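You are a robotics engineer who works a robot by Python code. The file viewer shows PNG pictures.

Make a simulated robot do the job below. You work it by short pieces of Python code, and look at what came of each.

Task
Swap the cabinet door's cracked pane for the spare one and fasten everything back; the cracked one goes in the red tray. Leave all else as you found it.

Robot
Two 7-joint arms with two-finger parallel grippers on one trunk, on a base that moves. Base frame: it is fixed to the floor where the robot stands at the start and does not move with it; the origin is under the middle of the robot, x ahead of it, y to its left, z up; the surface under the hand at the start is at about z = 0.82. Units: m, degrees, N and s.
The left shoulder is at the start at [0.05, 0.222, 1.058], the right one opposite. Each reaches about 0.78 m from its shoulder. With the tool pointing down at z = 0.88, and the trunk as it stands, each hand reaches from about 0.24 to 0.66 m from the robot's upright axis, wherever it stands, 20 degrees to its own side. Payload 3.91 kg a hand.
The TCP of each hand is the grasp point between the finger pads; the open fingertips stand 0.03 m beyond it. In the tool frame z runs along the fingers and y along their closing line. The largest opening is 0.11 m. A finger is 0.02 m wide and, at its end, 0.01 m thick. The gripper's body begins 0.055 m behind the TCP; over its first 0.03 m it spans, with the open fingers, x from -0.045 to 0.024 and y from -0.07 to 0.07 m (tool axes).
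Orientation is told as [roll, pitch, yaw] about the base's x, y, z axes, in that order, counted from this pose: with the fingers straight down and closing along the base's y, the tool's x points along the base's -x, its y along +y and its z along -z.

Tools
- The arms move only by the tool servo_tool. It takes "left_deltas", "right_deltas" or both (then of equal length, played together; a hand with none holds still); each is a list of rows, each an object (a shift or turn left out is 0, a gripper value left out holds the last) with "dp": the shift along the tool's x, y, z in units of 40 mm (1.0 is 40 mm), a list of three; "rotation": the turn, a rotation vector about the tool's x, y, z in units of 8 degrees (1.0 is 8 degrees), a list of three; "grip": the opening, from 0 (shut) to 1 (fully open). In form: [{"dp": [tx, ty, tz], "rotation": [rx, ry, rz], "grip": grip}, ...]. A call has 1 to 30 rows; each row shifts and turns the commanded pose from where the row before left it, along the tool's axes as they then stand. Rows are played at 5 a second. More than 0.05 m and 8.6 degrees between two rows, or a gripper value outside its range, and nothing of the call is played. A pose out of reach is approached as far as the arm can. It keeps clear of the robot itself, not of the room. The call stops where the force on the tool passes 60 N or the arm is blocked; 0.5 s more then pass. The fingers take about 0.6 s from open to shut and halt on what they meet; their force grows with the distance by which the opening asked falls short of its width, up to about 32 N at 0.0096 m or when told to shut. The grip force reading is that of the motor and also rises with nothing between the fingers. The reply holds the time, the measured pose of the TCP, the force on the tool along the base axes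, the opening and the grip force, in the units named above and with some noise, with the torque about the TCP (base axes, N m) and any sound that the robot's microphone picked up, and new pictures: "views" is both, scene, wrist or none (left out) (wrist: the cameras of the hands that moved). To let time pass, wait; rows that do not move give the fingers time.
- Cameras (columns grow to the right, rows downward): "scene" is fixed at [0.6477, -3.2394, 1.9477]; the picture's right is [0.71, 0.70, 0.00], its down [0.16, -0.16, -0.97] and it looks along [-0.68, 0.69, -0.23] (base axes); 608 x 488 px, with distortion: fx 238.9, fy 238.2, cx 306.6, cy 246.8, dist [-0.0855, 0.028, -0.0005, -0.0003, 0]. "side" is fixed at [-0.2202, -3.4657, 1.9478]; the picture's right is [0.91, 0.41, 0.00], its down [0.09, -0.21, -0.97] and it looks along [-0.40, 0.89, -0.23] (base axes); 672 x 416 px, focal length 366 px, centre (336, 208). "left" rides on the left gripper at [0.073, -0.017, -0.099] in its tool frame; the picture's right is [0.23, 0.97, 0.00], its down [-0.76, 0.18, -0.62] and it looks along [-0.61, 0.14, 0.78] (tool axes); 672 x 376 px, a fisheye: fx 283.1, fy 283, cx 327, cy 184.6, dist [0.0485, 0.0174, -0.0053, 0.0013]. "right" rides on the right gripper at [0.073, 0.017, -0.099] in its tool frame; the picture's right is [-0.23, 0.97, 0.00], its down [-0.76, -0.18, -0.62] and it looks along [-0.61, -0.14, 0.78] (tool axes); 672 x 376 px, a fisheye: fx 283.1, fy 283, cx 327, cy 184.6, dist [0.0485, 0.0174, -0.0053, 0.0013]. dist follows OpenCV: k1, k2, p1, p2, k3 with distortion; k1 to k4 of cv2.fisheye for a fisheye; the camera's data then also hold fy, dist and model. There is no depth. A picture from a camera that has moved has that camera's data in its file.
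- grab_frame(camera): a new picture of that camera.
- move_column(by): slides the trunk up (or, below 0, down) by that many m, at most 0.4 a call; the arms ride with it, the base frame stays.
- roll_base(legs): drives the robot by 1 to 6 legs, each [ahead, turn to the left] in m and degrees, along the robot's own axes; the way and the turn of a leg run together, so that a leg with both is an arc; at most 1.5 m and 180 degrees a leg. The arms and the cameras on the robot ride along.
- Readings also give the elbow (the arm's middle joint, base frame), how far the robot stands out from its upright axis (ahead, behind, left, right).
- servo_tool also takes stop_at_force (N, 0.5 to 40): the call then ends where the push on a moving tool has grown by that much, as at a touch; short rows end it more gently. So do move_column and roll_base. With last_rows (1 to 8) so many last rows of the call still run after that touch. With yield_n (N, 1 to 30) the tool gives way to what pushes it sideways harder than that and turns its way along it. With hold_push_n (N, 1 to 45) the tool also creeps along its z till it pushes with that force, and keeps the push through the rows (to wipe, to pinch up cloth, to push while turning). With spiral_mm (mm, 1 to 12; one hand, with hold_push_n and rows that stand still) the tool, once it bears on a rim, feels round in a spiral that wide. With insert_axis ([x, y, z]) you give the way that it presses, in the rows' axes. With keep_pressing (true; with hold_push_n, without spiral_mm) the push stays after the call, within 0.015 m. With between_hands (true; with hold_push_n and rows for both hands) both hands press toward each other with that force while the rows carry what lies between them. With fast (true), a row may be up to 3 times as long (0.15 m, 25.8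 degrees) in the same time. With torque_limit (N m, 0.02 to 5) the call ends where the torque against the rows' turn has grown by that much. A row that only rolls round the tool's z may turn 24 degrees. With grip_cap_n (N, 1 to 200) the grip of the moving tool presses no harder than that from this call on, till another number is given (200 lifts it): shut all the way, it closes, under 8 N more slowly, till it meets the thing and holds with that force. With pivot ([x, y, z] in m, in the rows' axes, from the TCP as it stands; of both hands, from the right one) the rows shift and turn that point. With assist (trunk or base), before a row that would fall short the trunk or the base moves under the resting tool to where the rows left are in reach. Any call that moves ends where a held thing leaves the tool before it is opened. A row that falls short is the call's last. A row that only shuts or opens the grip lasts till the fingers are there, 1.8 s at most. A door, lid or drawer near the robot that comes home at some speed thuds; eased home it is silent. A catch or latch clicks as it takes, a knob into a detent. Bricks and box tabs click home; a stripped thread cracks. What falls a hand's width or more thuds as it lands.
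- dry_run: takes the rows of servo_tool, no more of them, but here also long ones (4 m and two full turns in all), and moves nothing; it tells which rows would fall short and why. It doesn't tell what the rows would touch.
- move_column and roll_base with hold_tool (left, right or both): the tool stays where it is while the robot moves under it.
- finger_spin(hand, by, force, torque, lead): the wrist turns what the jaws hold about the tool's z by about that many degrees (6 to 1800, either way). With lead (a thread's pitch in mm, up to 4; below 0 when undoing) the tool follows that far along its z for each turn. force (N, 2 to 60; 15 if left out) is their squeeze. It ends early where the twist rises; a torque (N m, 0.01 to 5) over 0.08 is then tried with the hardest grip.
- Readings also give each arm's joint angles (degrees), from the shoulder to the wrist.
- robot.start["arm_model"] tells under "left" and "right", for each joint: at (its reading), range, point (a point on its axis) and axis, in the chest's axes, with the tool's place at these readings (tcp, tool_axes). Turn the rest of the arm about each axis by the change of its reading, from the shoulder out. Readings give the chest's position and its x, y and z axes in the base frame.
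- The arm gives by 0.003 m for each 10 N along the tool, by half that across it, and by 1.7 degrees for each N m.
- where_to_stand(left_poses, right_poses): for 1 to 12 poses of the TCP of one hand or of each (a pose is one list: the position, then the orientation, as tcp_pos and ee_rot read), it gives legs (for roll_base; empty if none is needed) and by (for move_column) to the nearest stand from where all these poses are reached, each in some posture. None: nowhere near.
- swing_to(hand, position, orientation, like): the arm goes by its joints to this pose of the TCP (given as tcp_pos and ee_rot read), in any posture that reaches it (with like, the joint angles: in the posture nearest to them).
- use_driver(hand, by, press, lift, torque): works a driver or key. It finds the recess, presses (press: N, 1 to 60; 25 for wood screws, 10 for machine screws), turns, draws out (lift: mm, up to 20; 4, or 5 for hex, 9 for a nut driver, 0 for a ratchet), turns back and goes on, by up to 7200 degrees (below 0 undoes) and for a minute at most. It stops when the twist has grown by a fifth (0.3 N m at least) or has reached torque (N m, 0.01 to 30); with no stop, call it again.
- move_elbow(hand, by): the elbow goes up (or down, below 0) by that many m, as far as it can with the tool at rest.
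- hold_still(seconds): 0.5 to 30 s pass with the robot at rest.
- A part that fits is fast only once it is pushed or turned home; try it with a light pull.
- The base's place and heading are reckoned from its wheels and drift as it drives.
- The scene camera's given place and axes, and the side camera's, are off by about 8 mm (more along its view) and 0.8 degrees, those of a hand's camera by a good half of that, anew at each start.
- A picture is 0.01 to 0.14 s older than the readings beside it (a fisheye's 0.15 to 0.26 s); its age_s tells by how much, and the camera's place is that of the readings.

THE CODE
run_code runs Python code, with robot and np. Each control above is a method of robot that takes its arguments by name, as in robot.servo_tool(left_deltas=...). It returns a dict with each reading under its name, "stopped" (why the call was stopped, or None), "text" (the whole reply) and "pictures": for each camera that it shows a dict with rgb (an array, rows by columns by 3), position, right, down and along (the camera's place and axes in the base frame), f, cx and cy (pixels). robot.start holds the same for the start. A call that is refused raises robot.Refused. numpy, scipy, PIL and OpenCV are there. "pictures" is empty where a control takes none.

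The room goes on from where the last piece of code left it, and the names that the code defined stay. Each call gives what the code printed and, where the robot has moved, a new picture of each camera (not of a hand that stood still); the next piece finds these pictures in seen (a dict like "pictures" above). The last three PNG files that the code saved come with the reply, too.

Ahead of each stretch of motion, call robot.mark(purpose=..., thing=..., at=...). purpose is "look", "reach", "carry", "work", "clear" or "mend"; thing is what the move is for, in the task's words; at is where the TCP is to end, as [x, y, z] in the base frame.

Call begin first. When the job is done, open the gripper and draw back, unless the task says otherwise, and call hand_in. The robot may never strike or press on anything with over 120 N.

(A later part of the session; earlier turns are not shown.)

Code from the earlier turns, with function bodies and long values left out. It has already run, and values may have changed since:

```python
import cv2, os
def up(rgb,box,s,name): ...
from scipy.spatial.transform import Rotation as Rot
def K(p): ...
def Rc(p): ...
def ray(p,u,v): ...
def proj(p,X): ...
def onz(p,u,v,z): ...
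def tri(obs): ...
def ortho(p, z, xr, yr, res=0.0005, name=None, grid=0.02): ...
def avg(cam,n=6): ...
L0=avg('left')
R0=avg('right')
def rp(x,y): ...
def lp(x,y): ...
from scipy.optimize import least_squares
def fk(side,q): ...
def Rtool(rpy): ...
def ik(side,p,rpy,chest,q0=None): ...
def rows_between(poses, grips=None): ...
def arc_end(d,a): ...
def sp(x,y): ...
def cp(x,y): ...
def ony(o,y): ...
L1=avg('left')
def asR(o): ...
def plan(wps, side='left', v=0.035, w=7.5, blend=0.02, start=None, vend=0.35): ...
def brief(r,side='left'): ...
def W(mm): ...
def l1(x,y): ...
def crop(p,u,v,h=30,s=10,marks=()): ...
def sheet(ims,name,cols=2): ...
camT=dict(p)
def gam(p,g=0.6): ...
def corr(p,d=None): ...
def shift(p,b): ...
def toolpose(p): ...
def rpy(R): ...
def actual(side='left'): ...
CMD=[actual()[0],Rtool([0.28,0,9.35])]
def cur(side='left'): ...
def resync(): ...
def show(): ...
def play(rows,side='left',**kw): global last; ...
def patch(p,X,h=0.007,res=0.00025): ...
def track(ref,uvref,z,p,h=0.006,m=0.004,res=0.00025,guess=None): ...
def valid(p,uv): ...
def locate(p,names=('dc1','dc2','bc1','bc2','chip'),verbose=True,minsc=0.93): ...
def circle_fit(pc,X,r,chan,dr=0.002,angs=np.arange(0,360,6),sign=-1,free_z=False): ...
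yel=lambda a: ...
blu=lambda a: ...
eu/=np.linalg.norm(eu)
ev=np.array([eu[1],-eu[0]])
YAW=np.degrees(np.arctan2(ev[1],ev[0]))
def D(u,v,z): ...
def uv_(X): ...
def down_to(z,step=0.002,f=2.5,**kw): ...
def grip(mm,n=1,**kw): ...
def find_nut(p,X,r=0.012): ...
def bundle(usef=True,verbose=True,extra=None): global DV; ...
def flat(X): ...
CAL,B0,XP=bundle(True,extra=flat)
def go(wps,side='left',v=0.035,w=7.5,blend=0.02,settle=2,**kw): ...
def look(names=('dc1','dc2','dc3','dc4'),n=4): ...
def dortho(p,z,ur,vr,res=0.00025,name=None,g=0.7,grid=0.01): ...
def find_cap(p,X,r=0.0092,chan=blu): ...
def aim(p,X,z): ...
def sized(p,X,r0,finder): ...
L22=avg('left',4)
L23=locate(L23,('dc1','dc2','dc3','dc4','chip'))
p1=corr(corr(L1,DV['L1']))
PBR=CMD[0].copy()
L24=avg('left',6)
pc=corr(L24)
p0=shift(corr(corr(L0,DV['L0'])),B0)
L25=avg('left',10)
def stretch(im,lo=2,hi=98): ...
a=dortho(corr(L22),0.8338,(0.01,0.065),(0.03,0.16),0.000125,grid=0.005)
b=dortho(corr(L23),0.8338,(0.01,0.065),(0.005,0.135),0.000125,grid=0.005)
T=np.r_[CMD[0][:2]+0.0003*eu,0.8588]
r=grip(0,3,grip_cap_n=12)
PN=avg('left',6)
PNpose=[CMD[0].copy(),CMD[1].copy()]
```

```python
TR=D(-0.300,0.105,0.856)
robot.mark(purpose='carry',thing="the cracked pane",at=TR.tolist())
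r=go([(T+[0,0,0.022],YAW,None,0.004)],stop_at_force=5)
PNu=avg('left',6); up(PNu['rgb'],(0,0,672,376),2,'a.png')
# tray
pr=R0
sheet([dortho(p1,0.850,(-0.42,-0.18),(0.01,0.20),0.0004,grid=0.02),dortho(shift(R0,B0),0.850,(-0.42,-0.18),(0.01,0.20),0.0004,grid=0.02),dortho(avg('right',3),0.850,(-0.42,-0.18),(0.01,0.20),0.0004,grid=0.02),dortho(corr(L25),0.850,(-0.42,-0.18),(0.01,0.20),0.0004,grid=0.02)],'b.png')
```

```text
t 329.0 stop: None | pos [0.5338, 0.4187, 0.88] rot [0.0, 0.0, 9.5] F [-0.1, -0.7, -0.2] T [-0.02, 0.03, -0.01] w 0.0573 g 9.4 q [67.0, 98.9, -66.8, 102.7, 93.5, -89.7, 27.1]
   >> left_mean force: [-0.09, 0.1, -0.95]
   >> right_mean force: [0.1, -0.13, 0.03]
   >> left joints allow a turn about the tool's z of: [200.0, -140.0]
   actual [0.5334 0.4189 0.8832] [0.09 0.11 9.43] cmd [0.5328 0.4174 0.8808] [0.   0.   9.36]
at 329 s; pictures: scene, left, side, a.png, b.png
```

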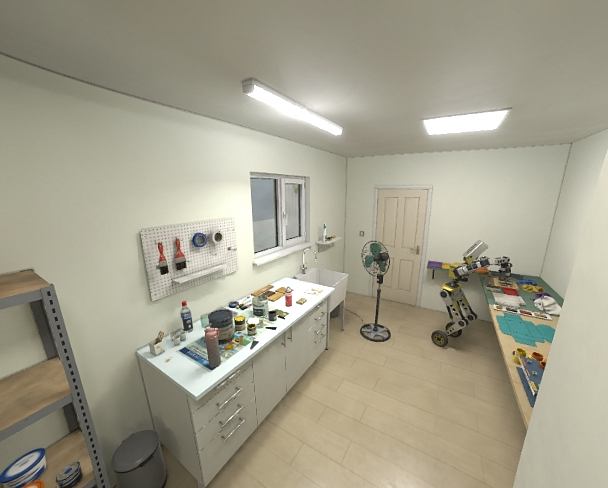

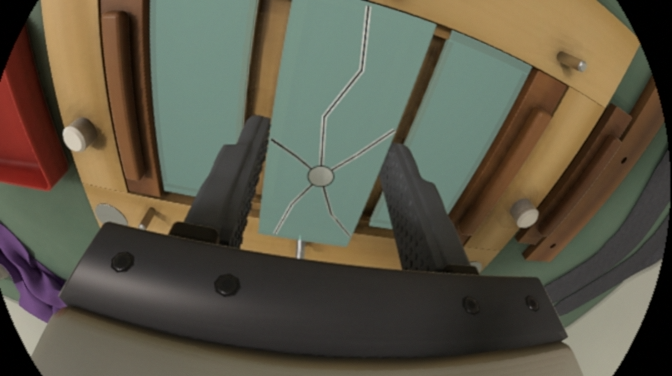

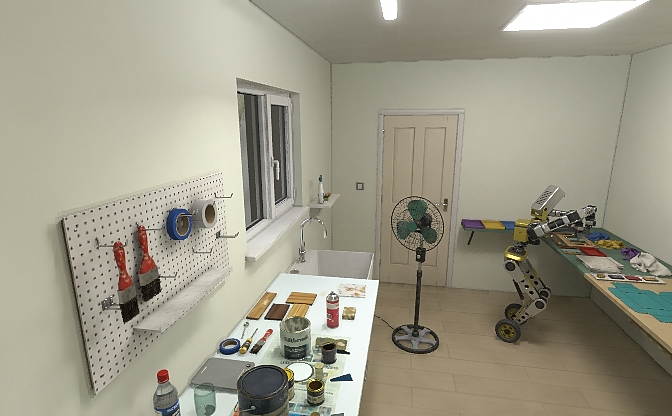

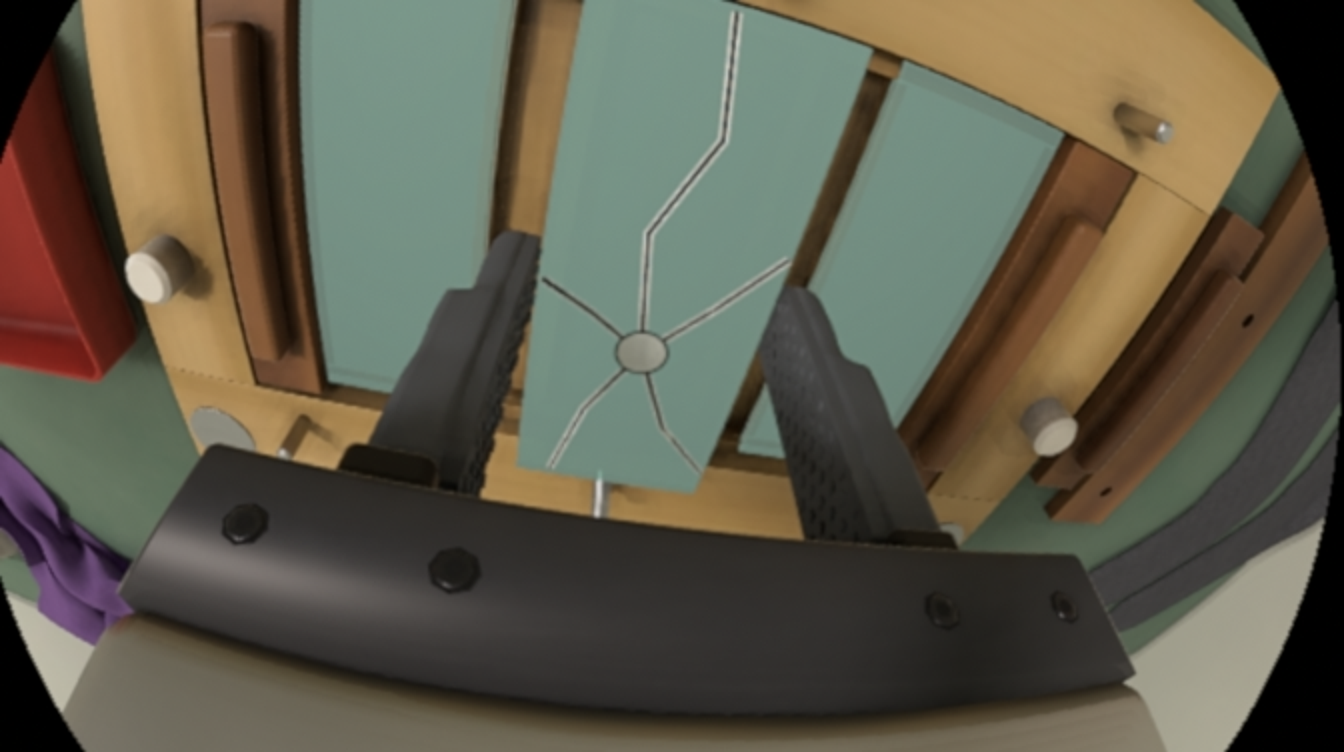

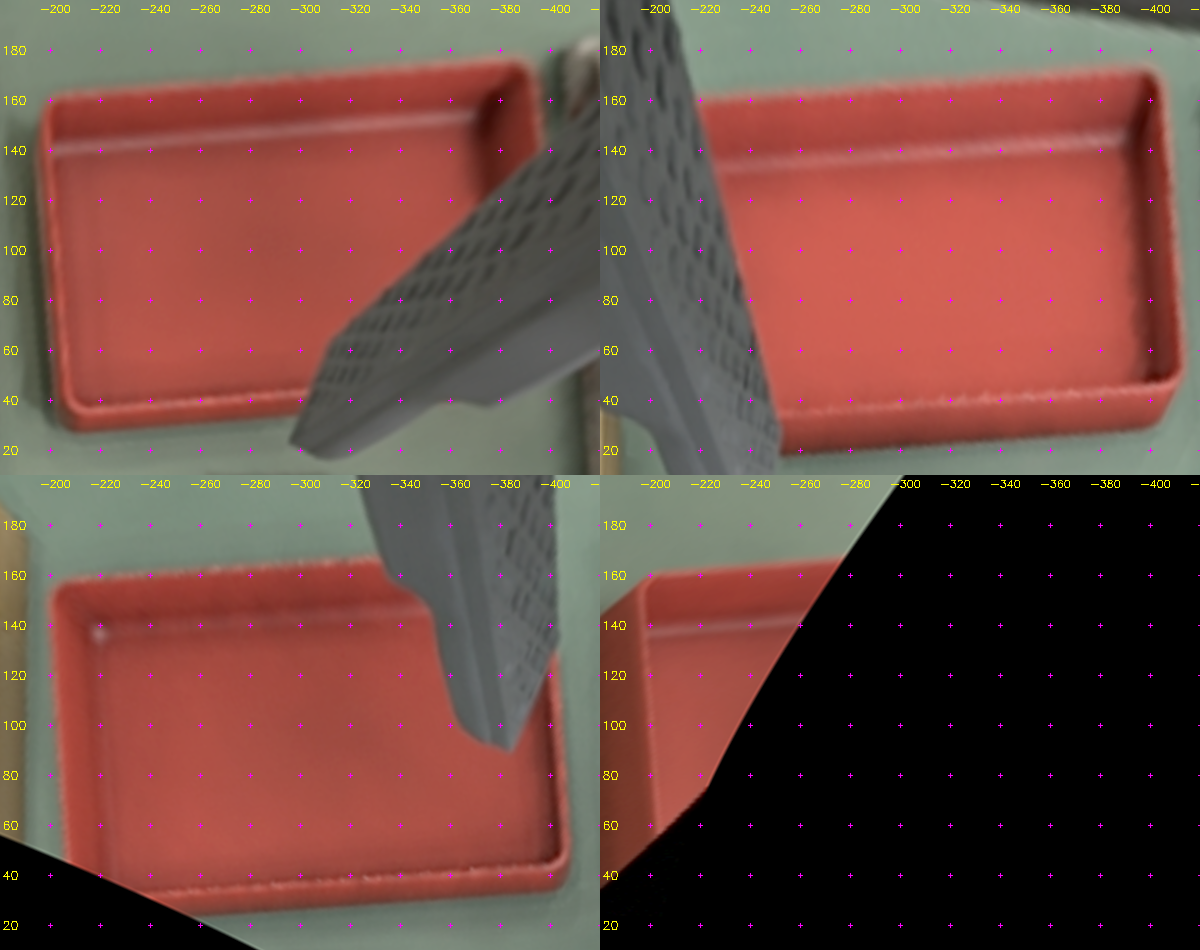

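```python
YT=YAW+3.9-90
TR=D(-0.301,0.103,0.864); SP=D(-0.312,-0.058,0.866); YS=YAW+1.9
wps=[(T+[0,0,0.058],YAW-2),(np.r_[TR[:2],0.915],YT),(np.r_[TR[:2],0.895],YT,None,0.02)]
rows=plan(wps); print(len(rows),robot.dry_run(left_deltas=rows)['text'])
seq=[cur()]+[(np.array(w[0]),asR(w[1])) for w in wps+[(np.r_[TR[:2],0.852],YT),(np.r_[TR[:2],0.915],YT),(np.r_[SP[:2],0.92],YS),(SP,YS),(np.r_[SP[:2],0.92],YS),(D(0,0.082,0.92),YAW)]]
print(robot.dry_run(left_deltas=rows_between(seq))['text'])
for dy in (0.01,0.02,0.03,0.04,0.06):
    seq=[cur()]+[(np.array(w[0]),asR(w[1])) for w in wps+[(np.r_[TR[:2],0.915],YT),(np.r_[SP[:2]+[dy*.5,-dy],0.92],YS)]]
    print(dy,robot.dry_run(left_deltas=rows_between(seq))['text'])
```

```text
15 every row is in reach
every row is in reach
0.01 every row is in reach
0.02 every row is in reach
0.03 every row is in reach
0.04 every row is in reach
0.06 left hand would fall short: row 5 (row 5: the arm would meet the other arm; short by 0.061 m and 34.0 degrees; the last pose is in reach with the trunk moved by 0.05 m; with assist the robot looks for a place from which the rows are in reach)
at 329 s; pictures: scene, side
```

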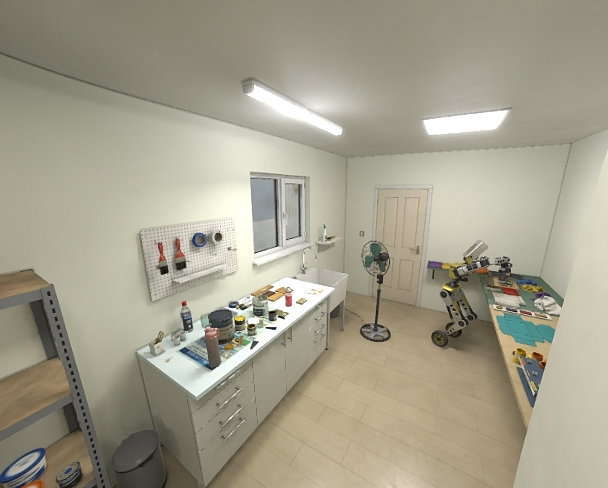

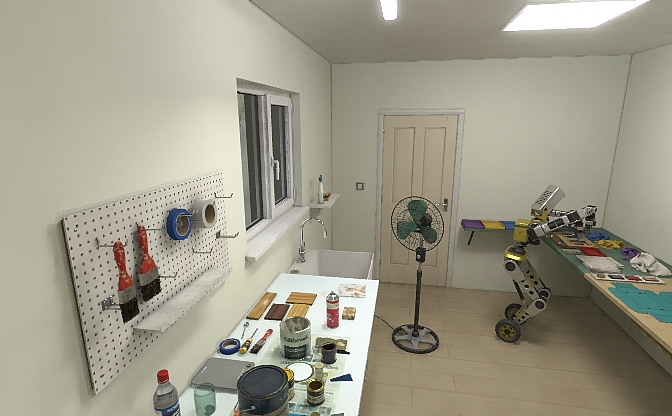

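```python
r=go(wps)
L26=avg('left',4); up(L26['rgb'],(0,0,672,376),2,'a.png')
sheet([dortho(corr(L26),0.850,(-0.42,-0.18),(0.01,0.20),0.0004,grid=0.02),dortho(corr(L26),0.823,(-0.42,-0.18),(0.01,0.20),0.0004,grid=0.02)],'b.png')
```

```text
t 332.5 stop: None | pos [0.6062, 0.123, 0.8946] rot [0.1, -0.2, -76.6] F [-1.0, -0.1, -0.1] T [-0.05, -0.02, -0.01] w 0.0573 g 9.9 q [78.1, 51.1, -69.3, 101.3, 84.7, -102.5, -15.2]
   >> left_mean force: [-0.58, 0.08, -0.96]
   >> right_mean force: [0.15, -0.04, 0.06]
   >> left joints allow a turn about the tool's z of: [150.0, -190.0]
   actual [0.6036 0.1236 0.8951] [ 2.300e-01 -1.000e-02 -7.656e+01] cmd [0.6023 0.1235 0.895 ] [  0.     0.   -76.74]
at 333 s; pictures: scene, left, side, a.png, b.png
```

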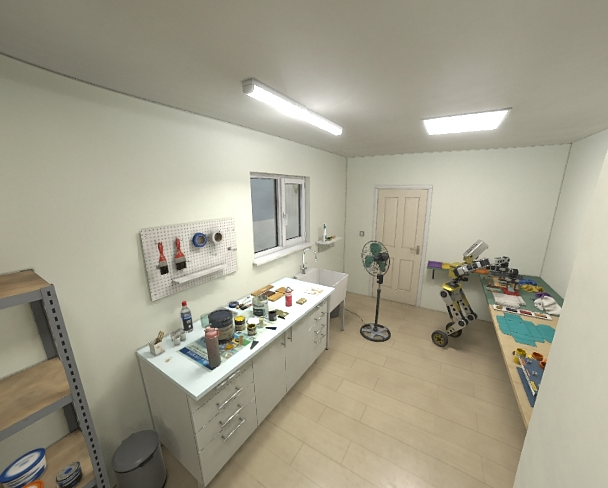

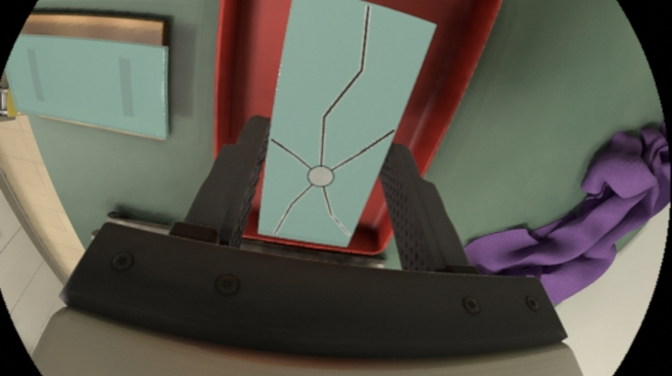

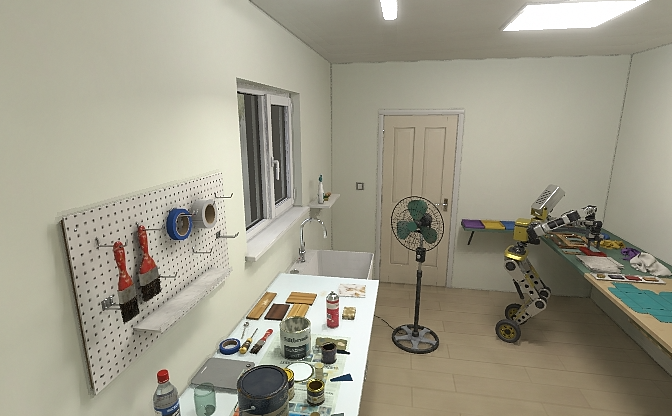

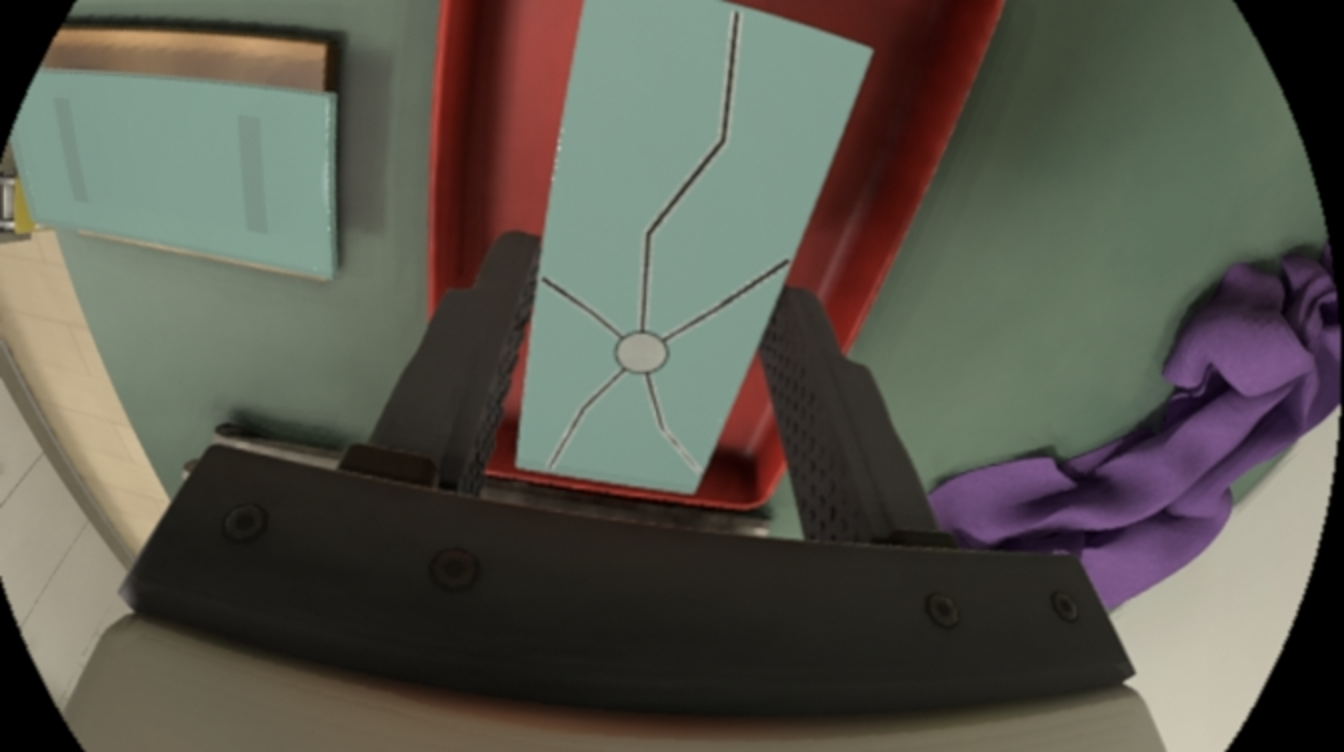

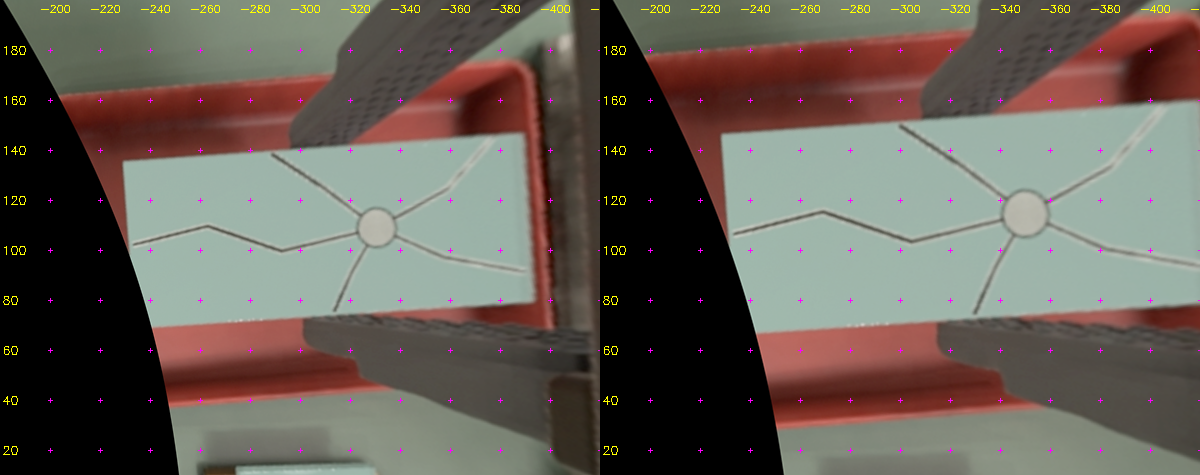

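```python
r=go([(D(-0.299,0.104,0.862),YT,None,0.012)],settle=0)
r=down_to(0.848); TR=CMD[0].copy(); print(TR)
assert r['stopped']
robot.mark(purpose='clear',thing="the cracked pane",at=TR.tolist())
r=grip(68)
pc=corr(L26); 
sheet([dortho(pc,0.841,(-0.36,-0.25),(-0.14,0.03),0.00025),dortho(corr(L24),0.841,(-0.36,-0.25),(-0.14,0.03),0.00025),dortho(p0,0.841,(-0.36,-0.25),(-0.14,0.03),0.00025)],'c.png',3)
```

```text
t 333.6 stop: None | pos [0.6056, 0.1266, 0.8614] rot [0.1, -0.2, -76.5] F [0.0, -0.5, -0.9] T [-0.02, 0.03, 0.01] w 0.0573 g 9.6 q [74.4, 51.8, -70.5, 101.3, 81.9, -98.7, -16.1]
   >> left joints allow a turn about the tool's z of: [150.0, -190.0]
   actual [0.6042 0.1261 0.8625] [  0.14  -0.08 -76.55] cmd [0.603  0.1256 0.862 ] [  0.     0.   -76.74]
t 335.3 stop: stopped in row 6 (left hand): the force on the tool changed by as much as was asked; the commanded pose now lies on the row's line, as far along as the tool got | pos [0.6064, 0.1265, 0.8553] rot [0.1, -0.1, -76.5] F [0.1, 1.0, 0.2] T [0.01, 0.05, 0.01] w 0.0573 g 9.3 q [73.6, 51.8, -70.8, 101.2, 81.2, -97.9, -16.3]
   >> left joints allow a turn about the tool's z of: [150.0, -190.0]
   >> stopped in row 6 (left hand): the force on the tool changed by as much as was asked; the commanded pose now lies on the row's line, as far along as the tool got
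   actual [0.6043 0.1268 0.8556] [ 1.20e-01  2.00e-02 -7.66e+01] cmd [0.6043 0.1268 0.8556] [ 1.20e-01  2.00e-02 -7.66e+01]
[0.6030099  0.12560946 0.85545896]
t 335.9 stop: None | pos [0.6064, 0.1266, 0.8552] rot [0.1, -0.1, -76.5] F [0.4, -0.4, 0.5] T [0.03, -0.01, 0.03] w 0.0679 g 0.0 q [73.6, 51.8, -70.8, 101.2, 81.2, -97.9, -16.3]
   >> left_mean force: [0.18, 0.12, -0.38]
   >> right_mean force: [0.47, -0.29, 0.22]
   >> left joints allow a turn about the tool's z of: [150.0, -190.0]
   actual [0.6043 0.1268 0.8555] [ 1.000e-01  3.000e-02 -7.659e+01] cmd [0.603  0.1256 0.8555] [  0.     0.   -76.74]
at 336 s; pictures: scene, left, side, c.png
```

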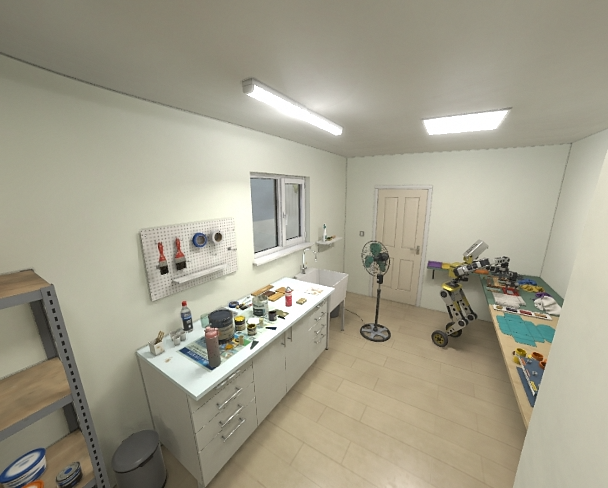

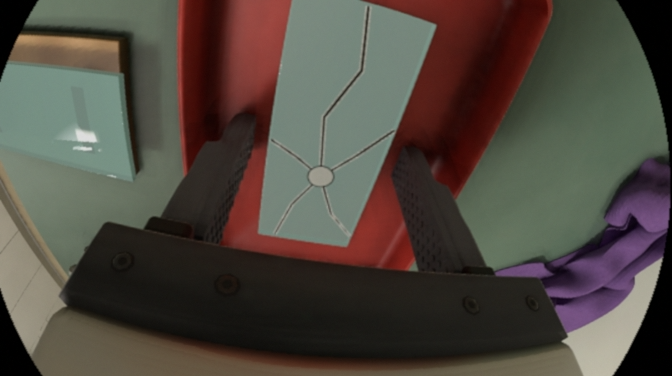

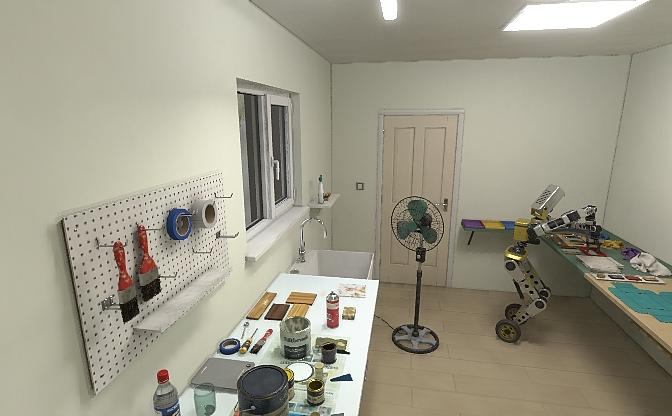

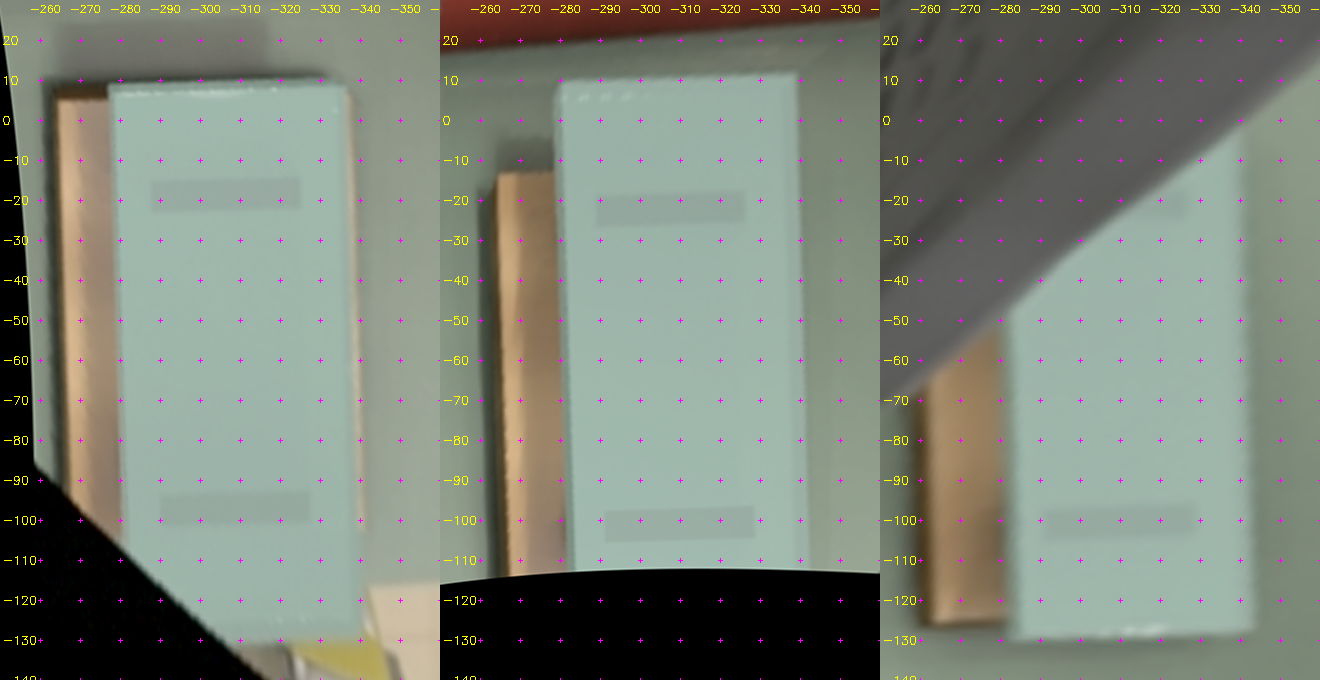

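```python
SP=D(-0.3095,-0.0595,0.867); YS=YAW+1.8
wps=[(np.r_[TR[:2],0.905],YT),(np.r_[SP[:2],0.915],YS-3),(np.r_[SP[:2],0.89],YS,None,0.02)]
print(robot.dry_run(left_deltas=plan(wps))['text'])
robot.mark(purpose='reach',thing="the spare pane",at=SP.tolist())
r=go(wps)
L27=avg('left',8); up(L27['rgb'],(0,0,672,376),2,'a.png')
def tortho(p,zt,xr=(-0.085,0.085),yr=(-0.05,0.05),res=0.00016,g=0.8):
    # view in the tool frame: ahead (-x) is up, +y is left
    c=corr(camT); c['rgb']=gam(p,g)['rgb']
    xs=np.arange(xr[0],xr[1],res); ys=np.arange(yr[1],yr[0],-res); Y,X=np.meshgrid(ys,xs)
    uv=proj(c,np.stack([X,Y,np.full(X.shape,zt)],-1)).astype(np.float32); im=cv2.remap(c['rgb'],uv[...,0],uv[...,1],cv2.INTER_CUBIC)
    for x in np.arange(np.ceil(xr[0]/.01)*.01,xr[1],.01):
        rr=int(round((x-xr[0])/res)); cv2.putText(im,'%d'%round(x*1000),(2,rr+4),0,0.4,(255,255,0),1)
        for y in np.arange(np.ceil(yr[0]/.01)*.01,yr[1],.01): cv2.drawMarker(im,(int(round((yr[1]-y)/res)),rr),(255,0,255),cv2.MARKER_CROSS,5,1)
    for y in np.arange(np.ceil(yr[0]/.01)*.01,yr[1],.01): cv2.putText(im,'%d'%round(y*1000),(int(round((yr[1]-y)/res))-8,12),0,0.35,(255,255,0),1)
    return im
sheet([tortho(PNu,0.025),tortho(L27,0.048)],'b.png')
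```

```text
every row is in reach
t 339.4 stop: None | pos [0.4456, 0.0889, 0.8893] rot [0.2, -0.1, 11.3] F [-0.4, 0.5, 0.7] T [-0.01, -0.01, 0.0] w 0.0679 g 0.1 q [78.9, 53.7, -72.1, 135.2, 91.7, -101.1, 105.1]
   >> left_mean force: [0.29, -0.21, -0.26]
   >> right_mean force: [-0.02, -0.1, 0.13]
   >> left joints allow a turn about the tool's z of: [270.0, -60.0]
   actual [0.4445 0.0883 0.8909] [ 0.21 -0.04 11.24] cmd [0.4434 0.0887 0.89  ] [ 0.    0.   11.16]
at 339 s; pictures: scene, left, side, a.png, b.png
```

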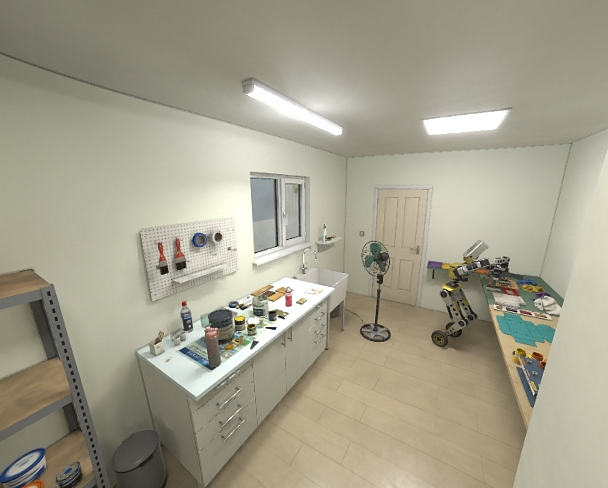

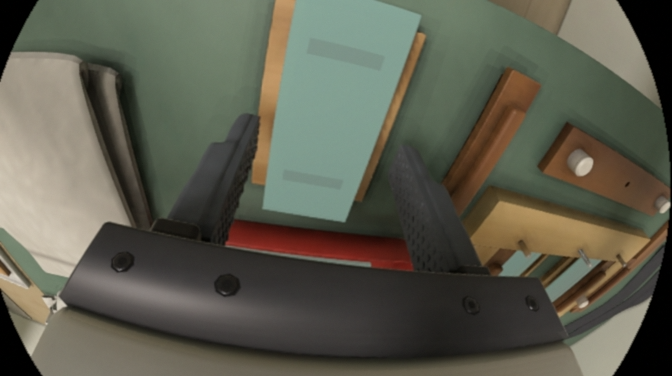

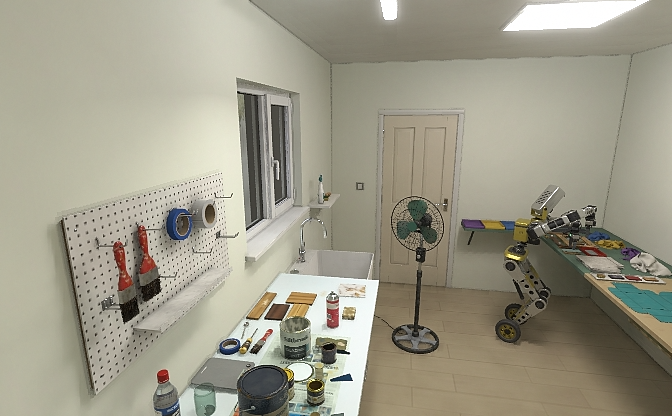

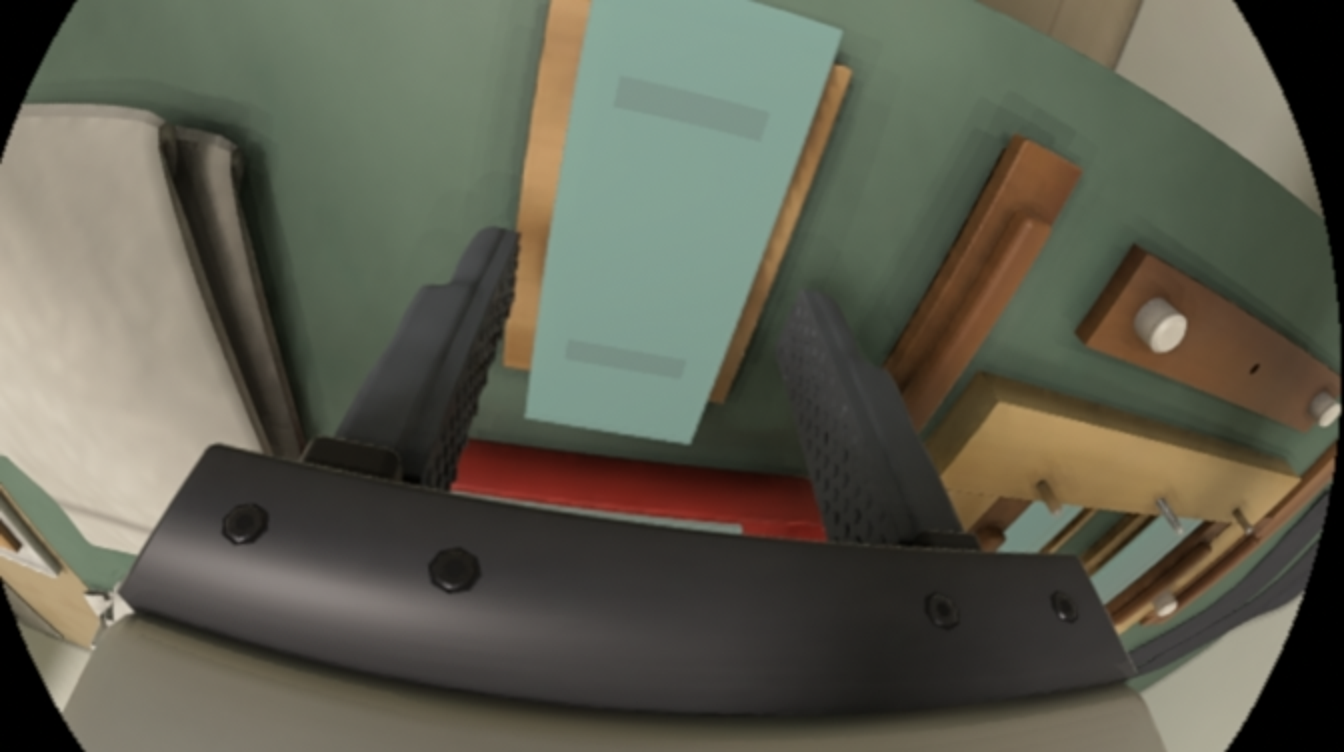

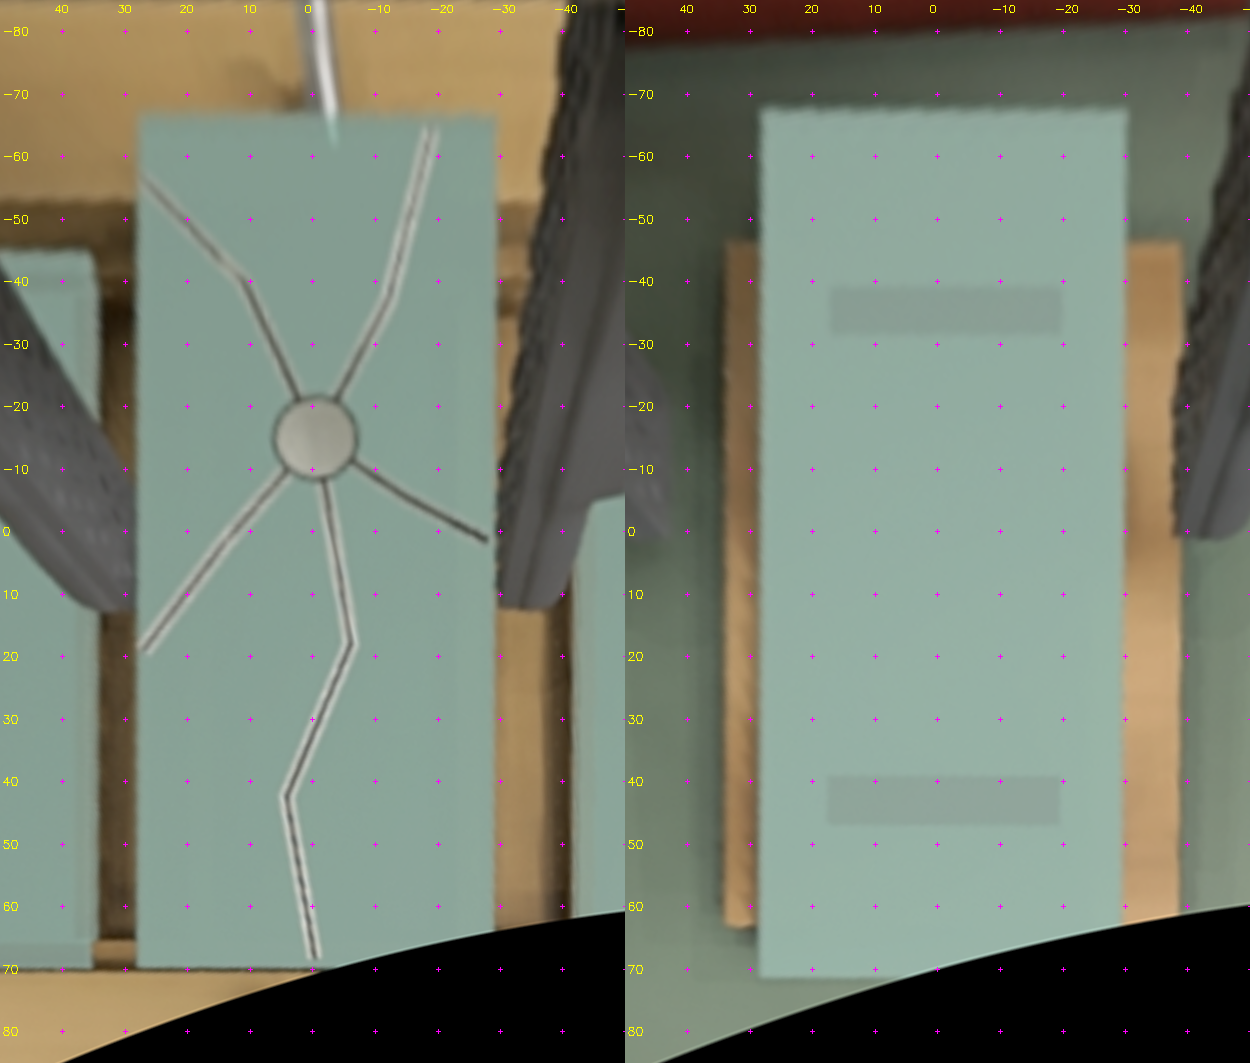

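```python
T=CMD[0]+CMD[1]@np.array([0.0015,-0.00065,0.0204]); print(T)
r=go([(T,YS,W(65),0.008)],settle=0)
r=grip(0,3,grip_cap_n=12)
SPg=avg('left',6)
sheet([tortho(PNu,0.025),tortho(SPg,0.025)],'b.png')
```

```text
[0.44204734 0.08773545 0.8696    ]
t 341.0 stop: None | pos [0.4432, 0.0879, 0.8682] rot [0.3, 0.0, 11.3] F [0.4, 0.0, -0.5] T [0.04, 0.0, 0.0] w 0.0653 g 0.0 q [76.1, 53.7, -74.2, 135.6, 87.5, -99.2, 105.0]
   >> left joints allow a turn about the tool's z of: [270.0, -60.0]
   actual [0.4431 0.0876 0.8697] [ 0.32  0.13 11.19] cmd [0.442  0.0877 0.8696] [ 0.    0.   11.16]
t 342.7 stop: None | pos [0.4432, 0.0878, 0.8682] rot [0.2, 0.0, 11.1] F [-1.0, -0.7, 0.4] T [0.01, 0.02, 0.03] w 0.0574 g 9.2 q [76.1, 53.7, -74.2, 135.6, 87.5, -99.2, 105.0]
   >> left_mean force: [-0.03, 0.0, 0.04]
   >> right_mean force: [-0.05, -0.13, 0.07]
   >> left joints allow a turn about the tool's z of: [270.0, -60.0]
   actual [0.4431 0.0876 0.8697] [ 0.3   0.11 11.18] cmd [0.442  0.0877 0.8696] [ 0.    0.   11.16]
at 343 s; pictures: scene, left, side, b.png
```

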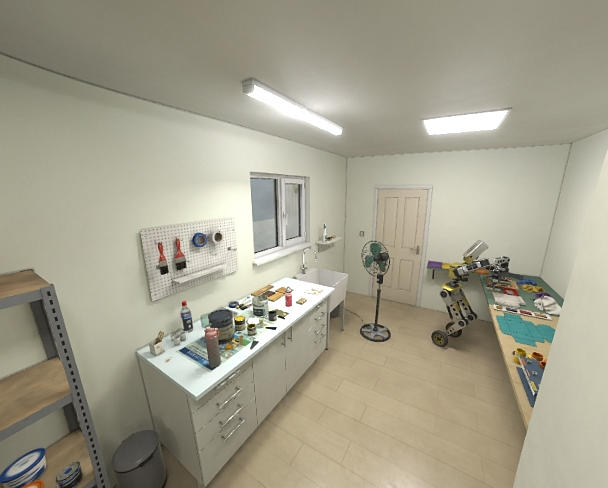

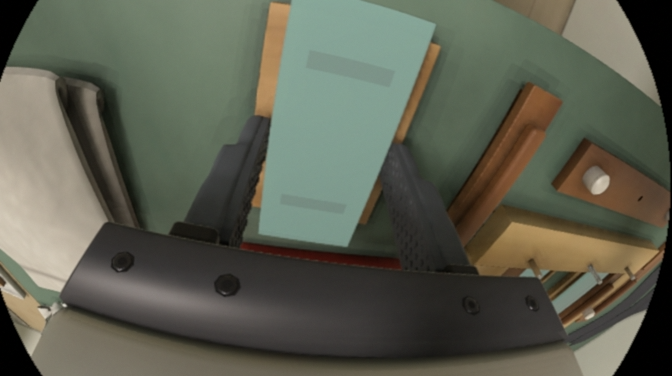

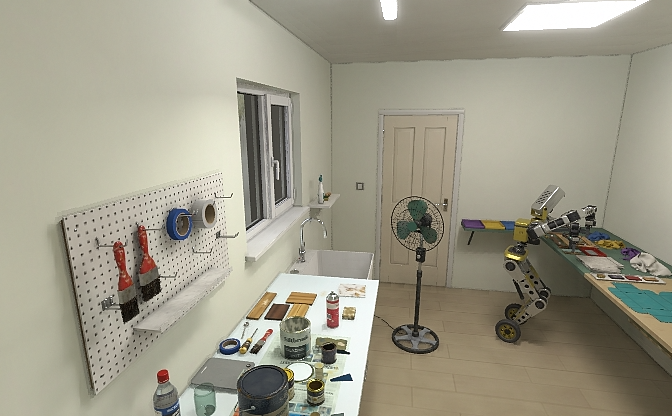

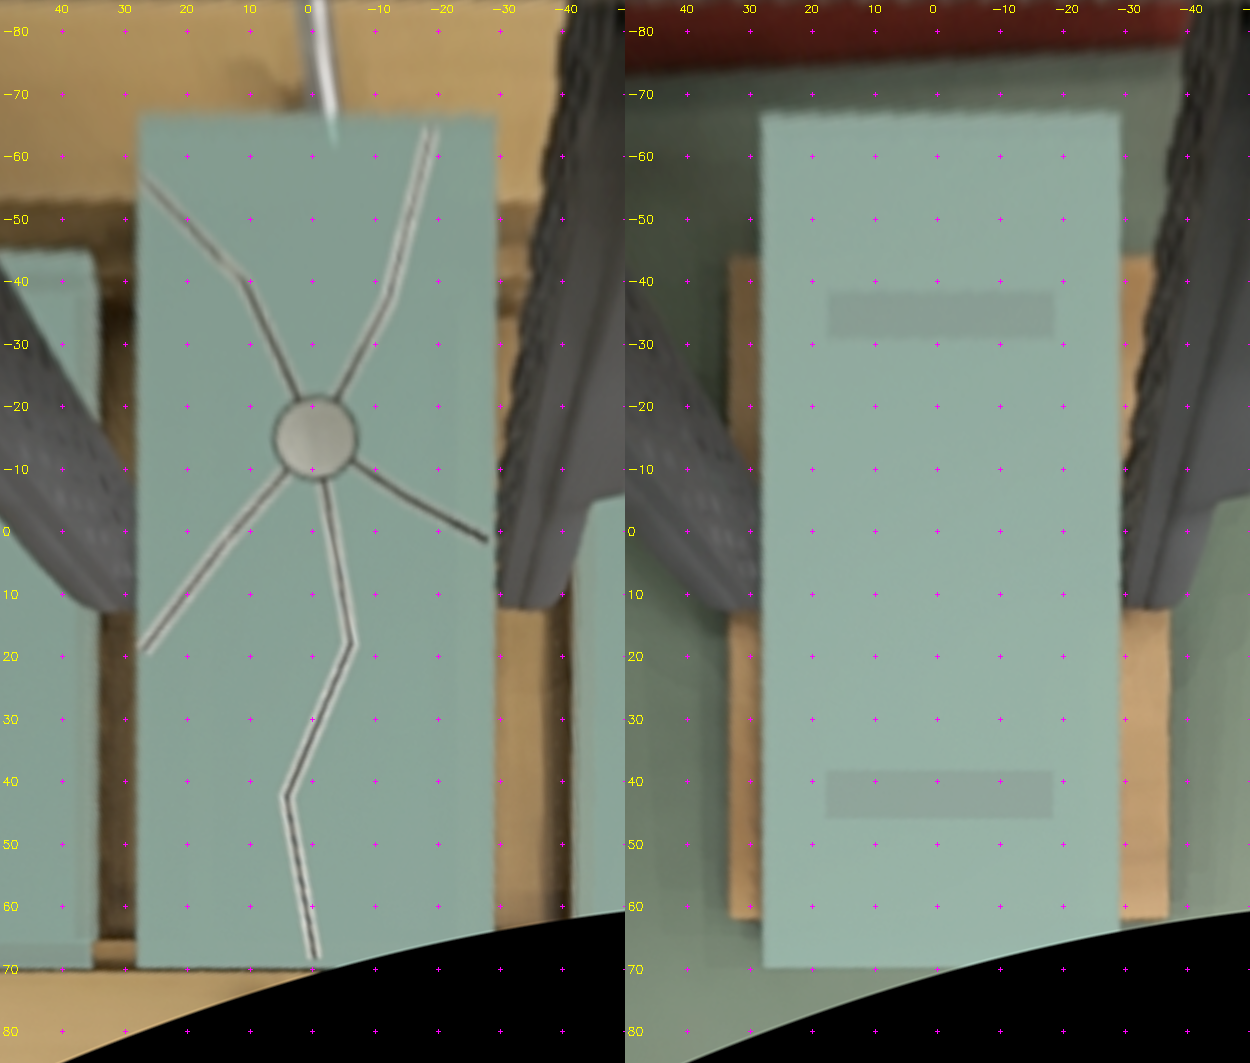

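```python
def reloc(ref,p,feats,h=0.007,m=0.004,minsc=0.85,verbose=True):
    rc=corr(ref); pc=corr(p); U=[];X=[];info=[]
    for f in feats:
        Xf=D(*f[:3]); hh=f[3] if len(f)>3 else h
        if not(valid(ref,proj(rc,Xf)) and valid(p,proj(pc,Xf))): continue
        uv,sc,Xn=track(rc,proj(rc,Xf),Xf[2],pc,h=hh,m=m); info.append((tuple(int(round(x*1000)) for x in f[:2]),round(float(sc),2)))
        if sc>minsc: U.append(uv);X.append(Xf)
    U=np.array(U);X=np.array(X)
    s=least_squares(lambda d:np.r_[((proj(corr(corr(p,d)),X)-U)/0.3).ravel(),d/([0.0015]*3+[0.001]*3)],np.zeros(6),x_scale=0.001,loss='soft_l1')
    t,R=toolpose(corr(p,s.x)); t0,R0=toolpose(ref)
    res=np.abs(proj(corr(corr(p,s.x)),X)-U).max(1).round(1)
    tip=t+R[:,2]*0.03; tip0=t0+R0[:,2]*0.03; d=tip-tip0; dr=np.degrees(Rot.from_matrix(R@R0.T).as_rotvec())
    if verbose: print('   tip minus ref: du %.2f dv %.2f dz %.2f mm, rot'%(d[:2]@eu*1e3,d[:2]@ev*1e3,d[2]*1e3),dr.round(2),'res',res,info)
    return d,dr
FD=[(0.110,0.0,0.8413),(0.126,0.0135,0.841),(0.100,0.0135,0.841,0.005),(0.170,0.0135,0.8413),(0.1704,-0.0378,0.8413),(0.151,0.105,0.854,0.012),(-0.151,0.105,0.854,0.012),(0.1135,0.035,0.850,0.008),(-0.1135,0.035,0.850,0.008),(-0.1135,0.129,0.850,0.008),(-0.126,0.151,0.841),(-0.155,0.185,0.8413,0.016),(0.0465,0.0135,0.836,0.005)]
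reloc(PN,PNu,FD); reloc(PN,L25,FD)
H=PNpose[0]
wps=[(T+[0,0,0.012],YS,None,0.008),(T+[0,0,0.048],YS),(np.r_[H[:2],0.917],YAW),(np.r_[H[:2],0.875],YAW,None,0.012)]
print(robot.dry_run(left_deltas=plan(wps))['text'])
robot.mark(purpose='carry',thing="the spare pane",at=H.tolist())
r=go(wps,v=0.03,settle=3)
L28=avg('left',6); d,dr=reloc(PN,L28,FD)
sheet([tortho(PNu,0.025),tortho(L28,0.025)],'b.png')
```

```text
tip minus ref: du 0.26 dv 0.22 dz 22.38 mm, rot [ 0.11 -0.08  0.01] res [0.4 0.2 0.9 0.1 0.1 0.6 1.1 1.6 1.4 0.5 0.2] [((110, 0), 0.99), ((126, 14), 1.0), ((100, 14), 0.99), ((170, 14), 1.0), ((151, 105), 0.95), ((-151, 105), 0.96), ((114, 35), 0.95), ((-114, 35), 0.88), ((-114, 129), 0.86), ((-126, 151), 0.99), ((-155, 185), 0.61), ((46, 14), 0.99)]
   tip minus ref: du -0.80 dv -0.26 dz 30.02 mm, rot [0.07 0.04 0.03] res [0.4 0.3 1.1 0.2 0.2 0.1 1.6 0.1 0.3] [((110, 0), 0.99), ((126, 14), 1.0), ((100, 14), 0.98), ((170, 14), 0.99), ((151, 105), 0.93), ((-151, 105), 0.94), ((114, 35), 0.94), ((-114, 35), 0.84), ((-114, 129), 0.81), ((-126, 151), 0.99), ((-155, 185), 0.39), ((46, 14), 0.99)]
every row is in reach
t 347.6 stop: None | pos [0.5345, 0.4195, 0.8744] rot [0.2, -0.1, 9.6] F [-0.2, -0.6, -0.7] T [-0.02, 0.01, -0.01] w 0.0574 g 9.7 q [71.4, 98.8, -72.5, 103.1, 92.3, -88.6, 27.4]
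   >> left_mean force: [0.09, -0.06, -0.99]
   >> right_mean force: [0.05, -0.04, -0.23]
   >> left joints allow a turn about the tool's z of: [200.0, -140.0]
   actual [0.5328 0.4187 0.8756] [ 0.27 -0.03  9.66] cmd [0.5328 0.4174 0.875 ] [0.   0.   9.36]
   tip minus ref: du 0.25 dv -0.17 dz 14.72 mm, rot [ 0.29 -0.18  0.08] res [0.3 0.2 0.5 0.2 0.2 0.5 0.7 1.3 1.1 0.4 1.5 0.1] [((110, 0), 1.0), ((126, 14), 1.0), ((100, 14), 0.99), ((170, 14), 1.0), ((151, 105), 0.96), ((-151, 105), 0.97), ((114, 35), 0.97), ((-114, 35), 0.93), ((-114, 129), 0.92), ((-126, 151), 0.99), ((-155, 185), 0.89), ((46, 14), 1.0)]
at 348 s; pictures: scene, left, side, b.png
```

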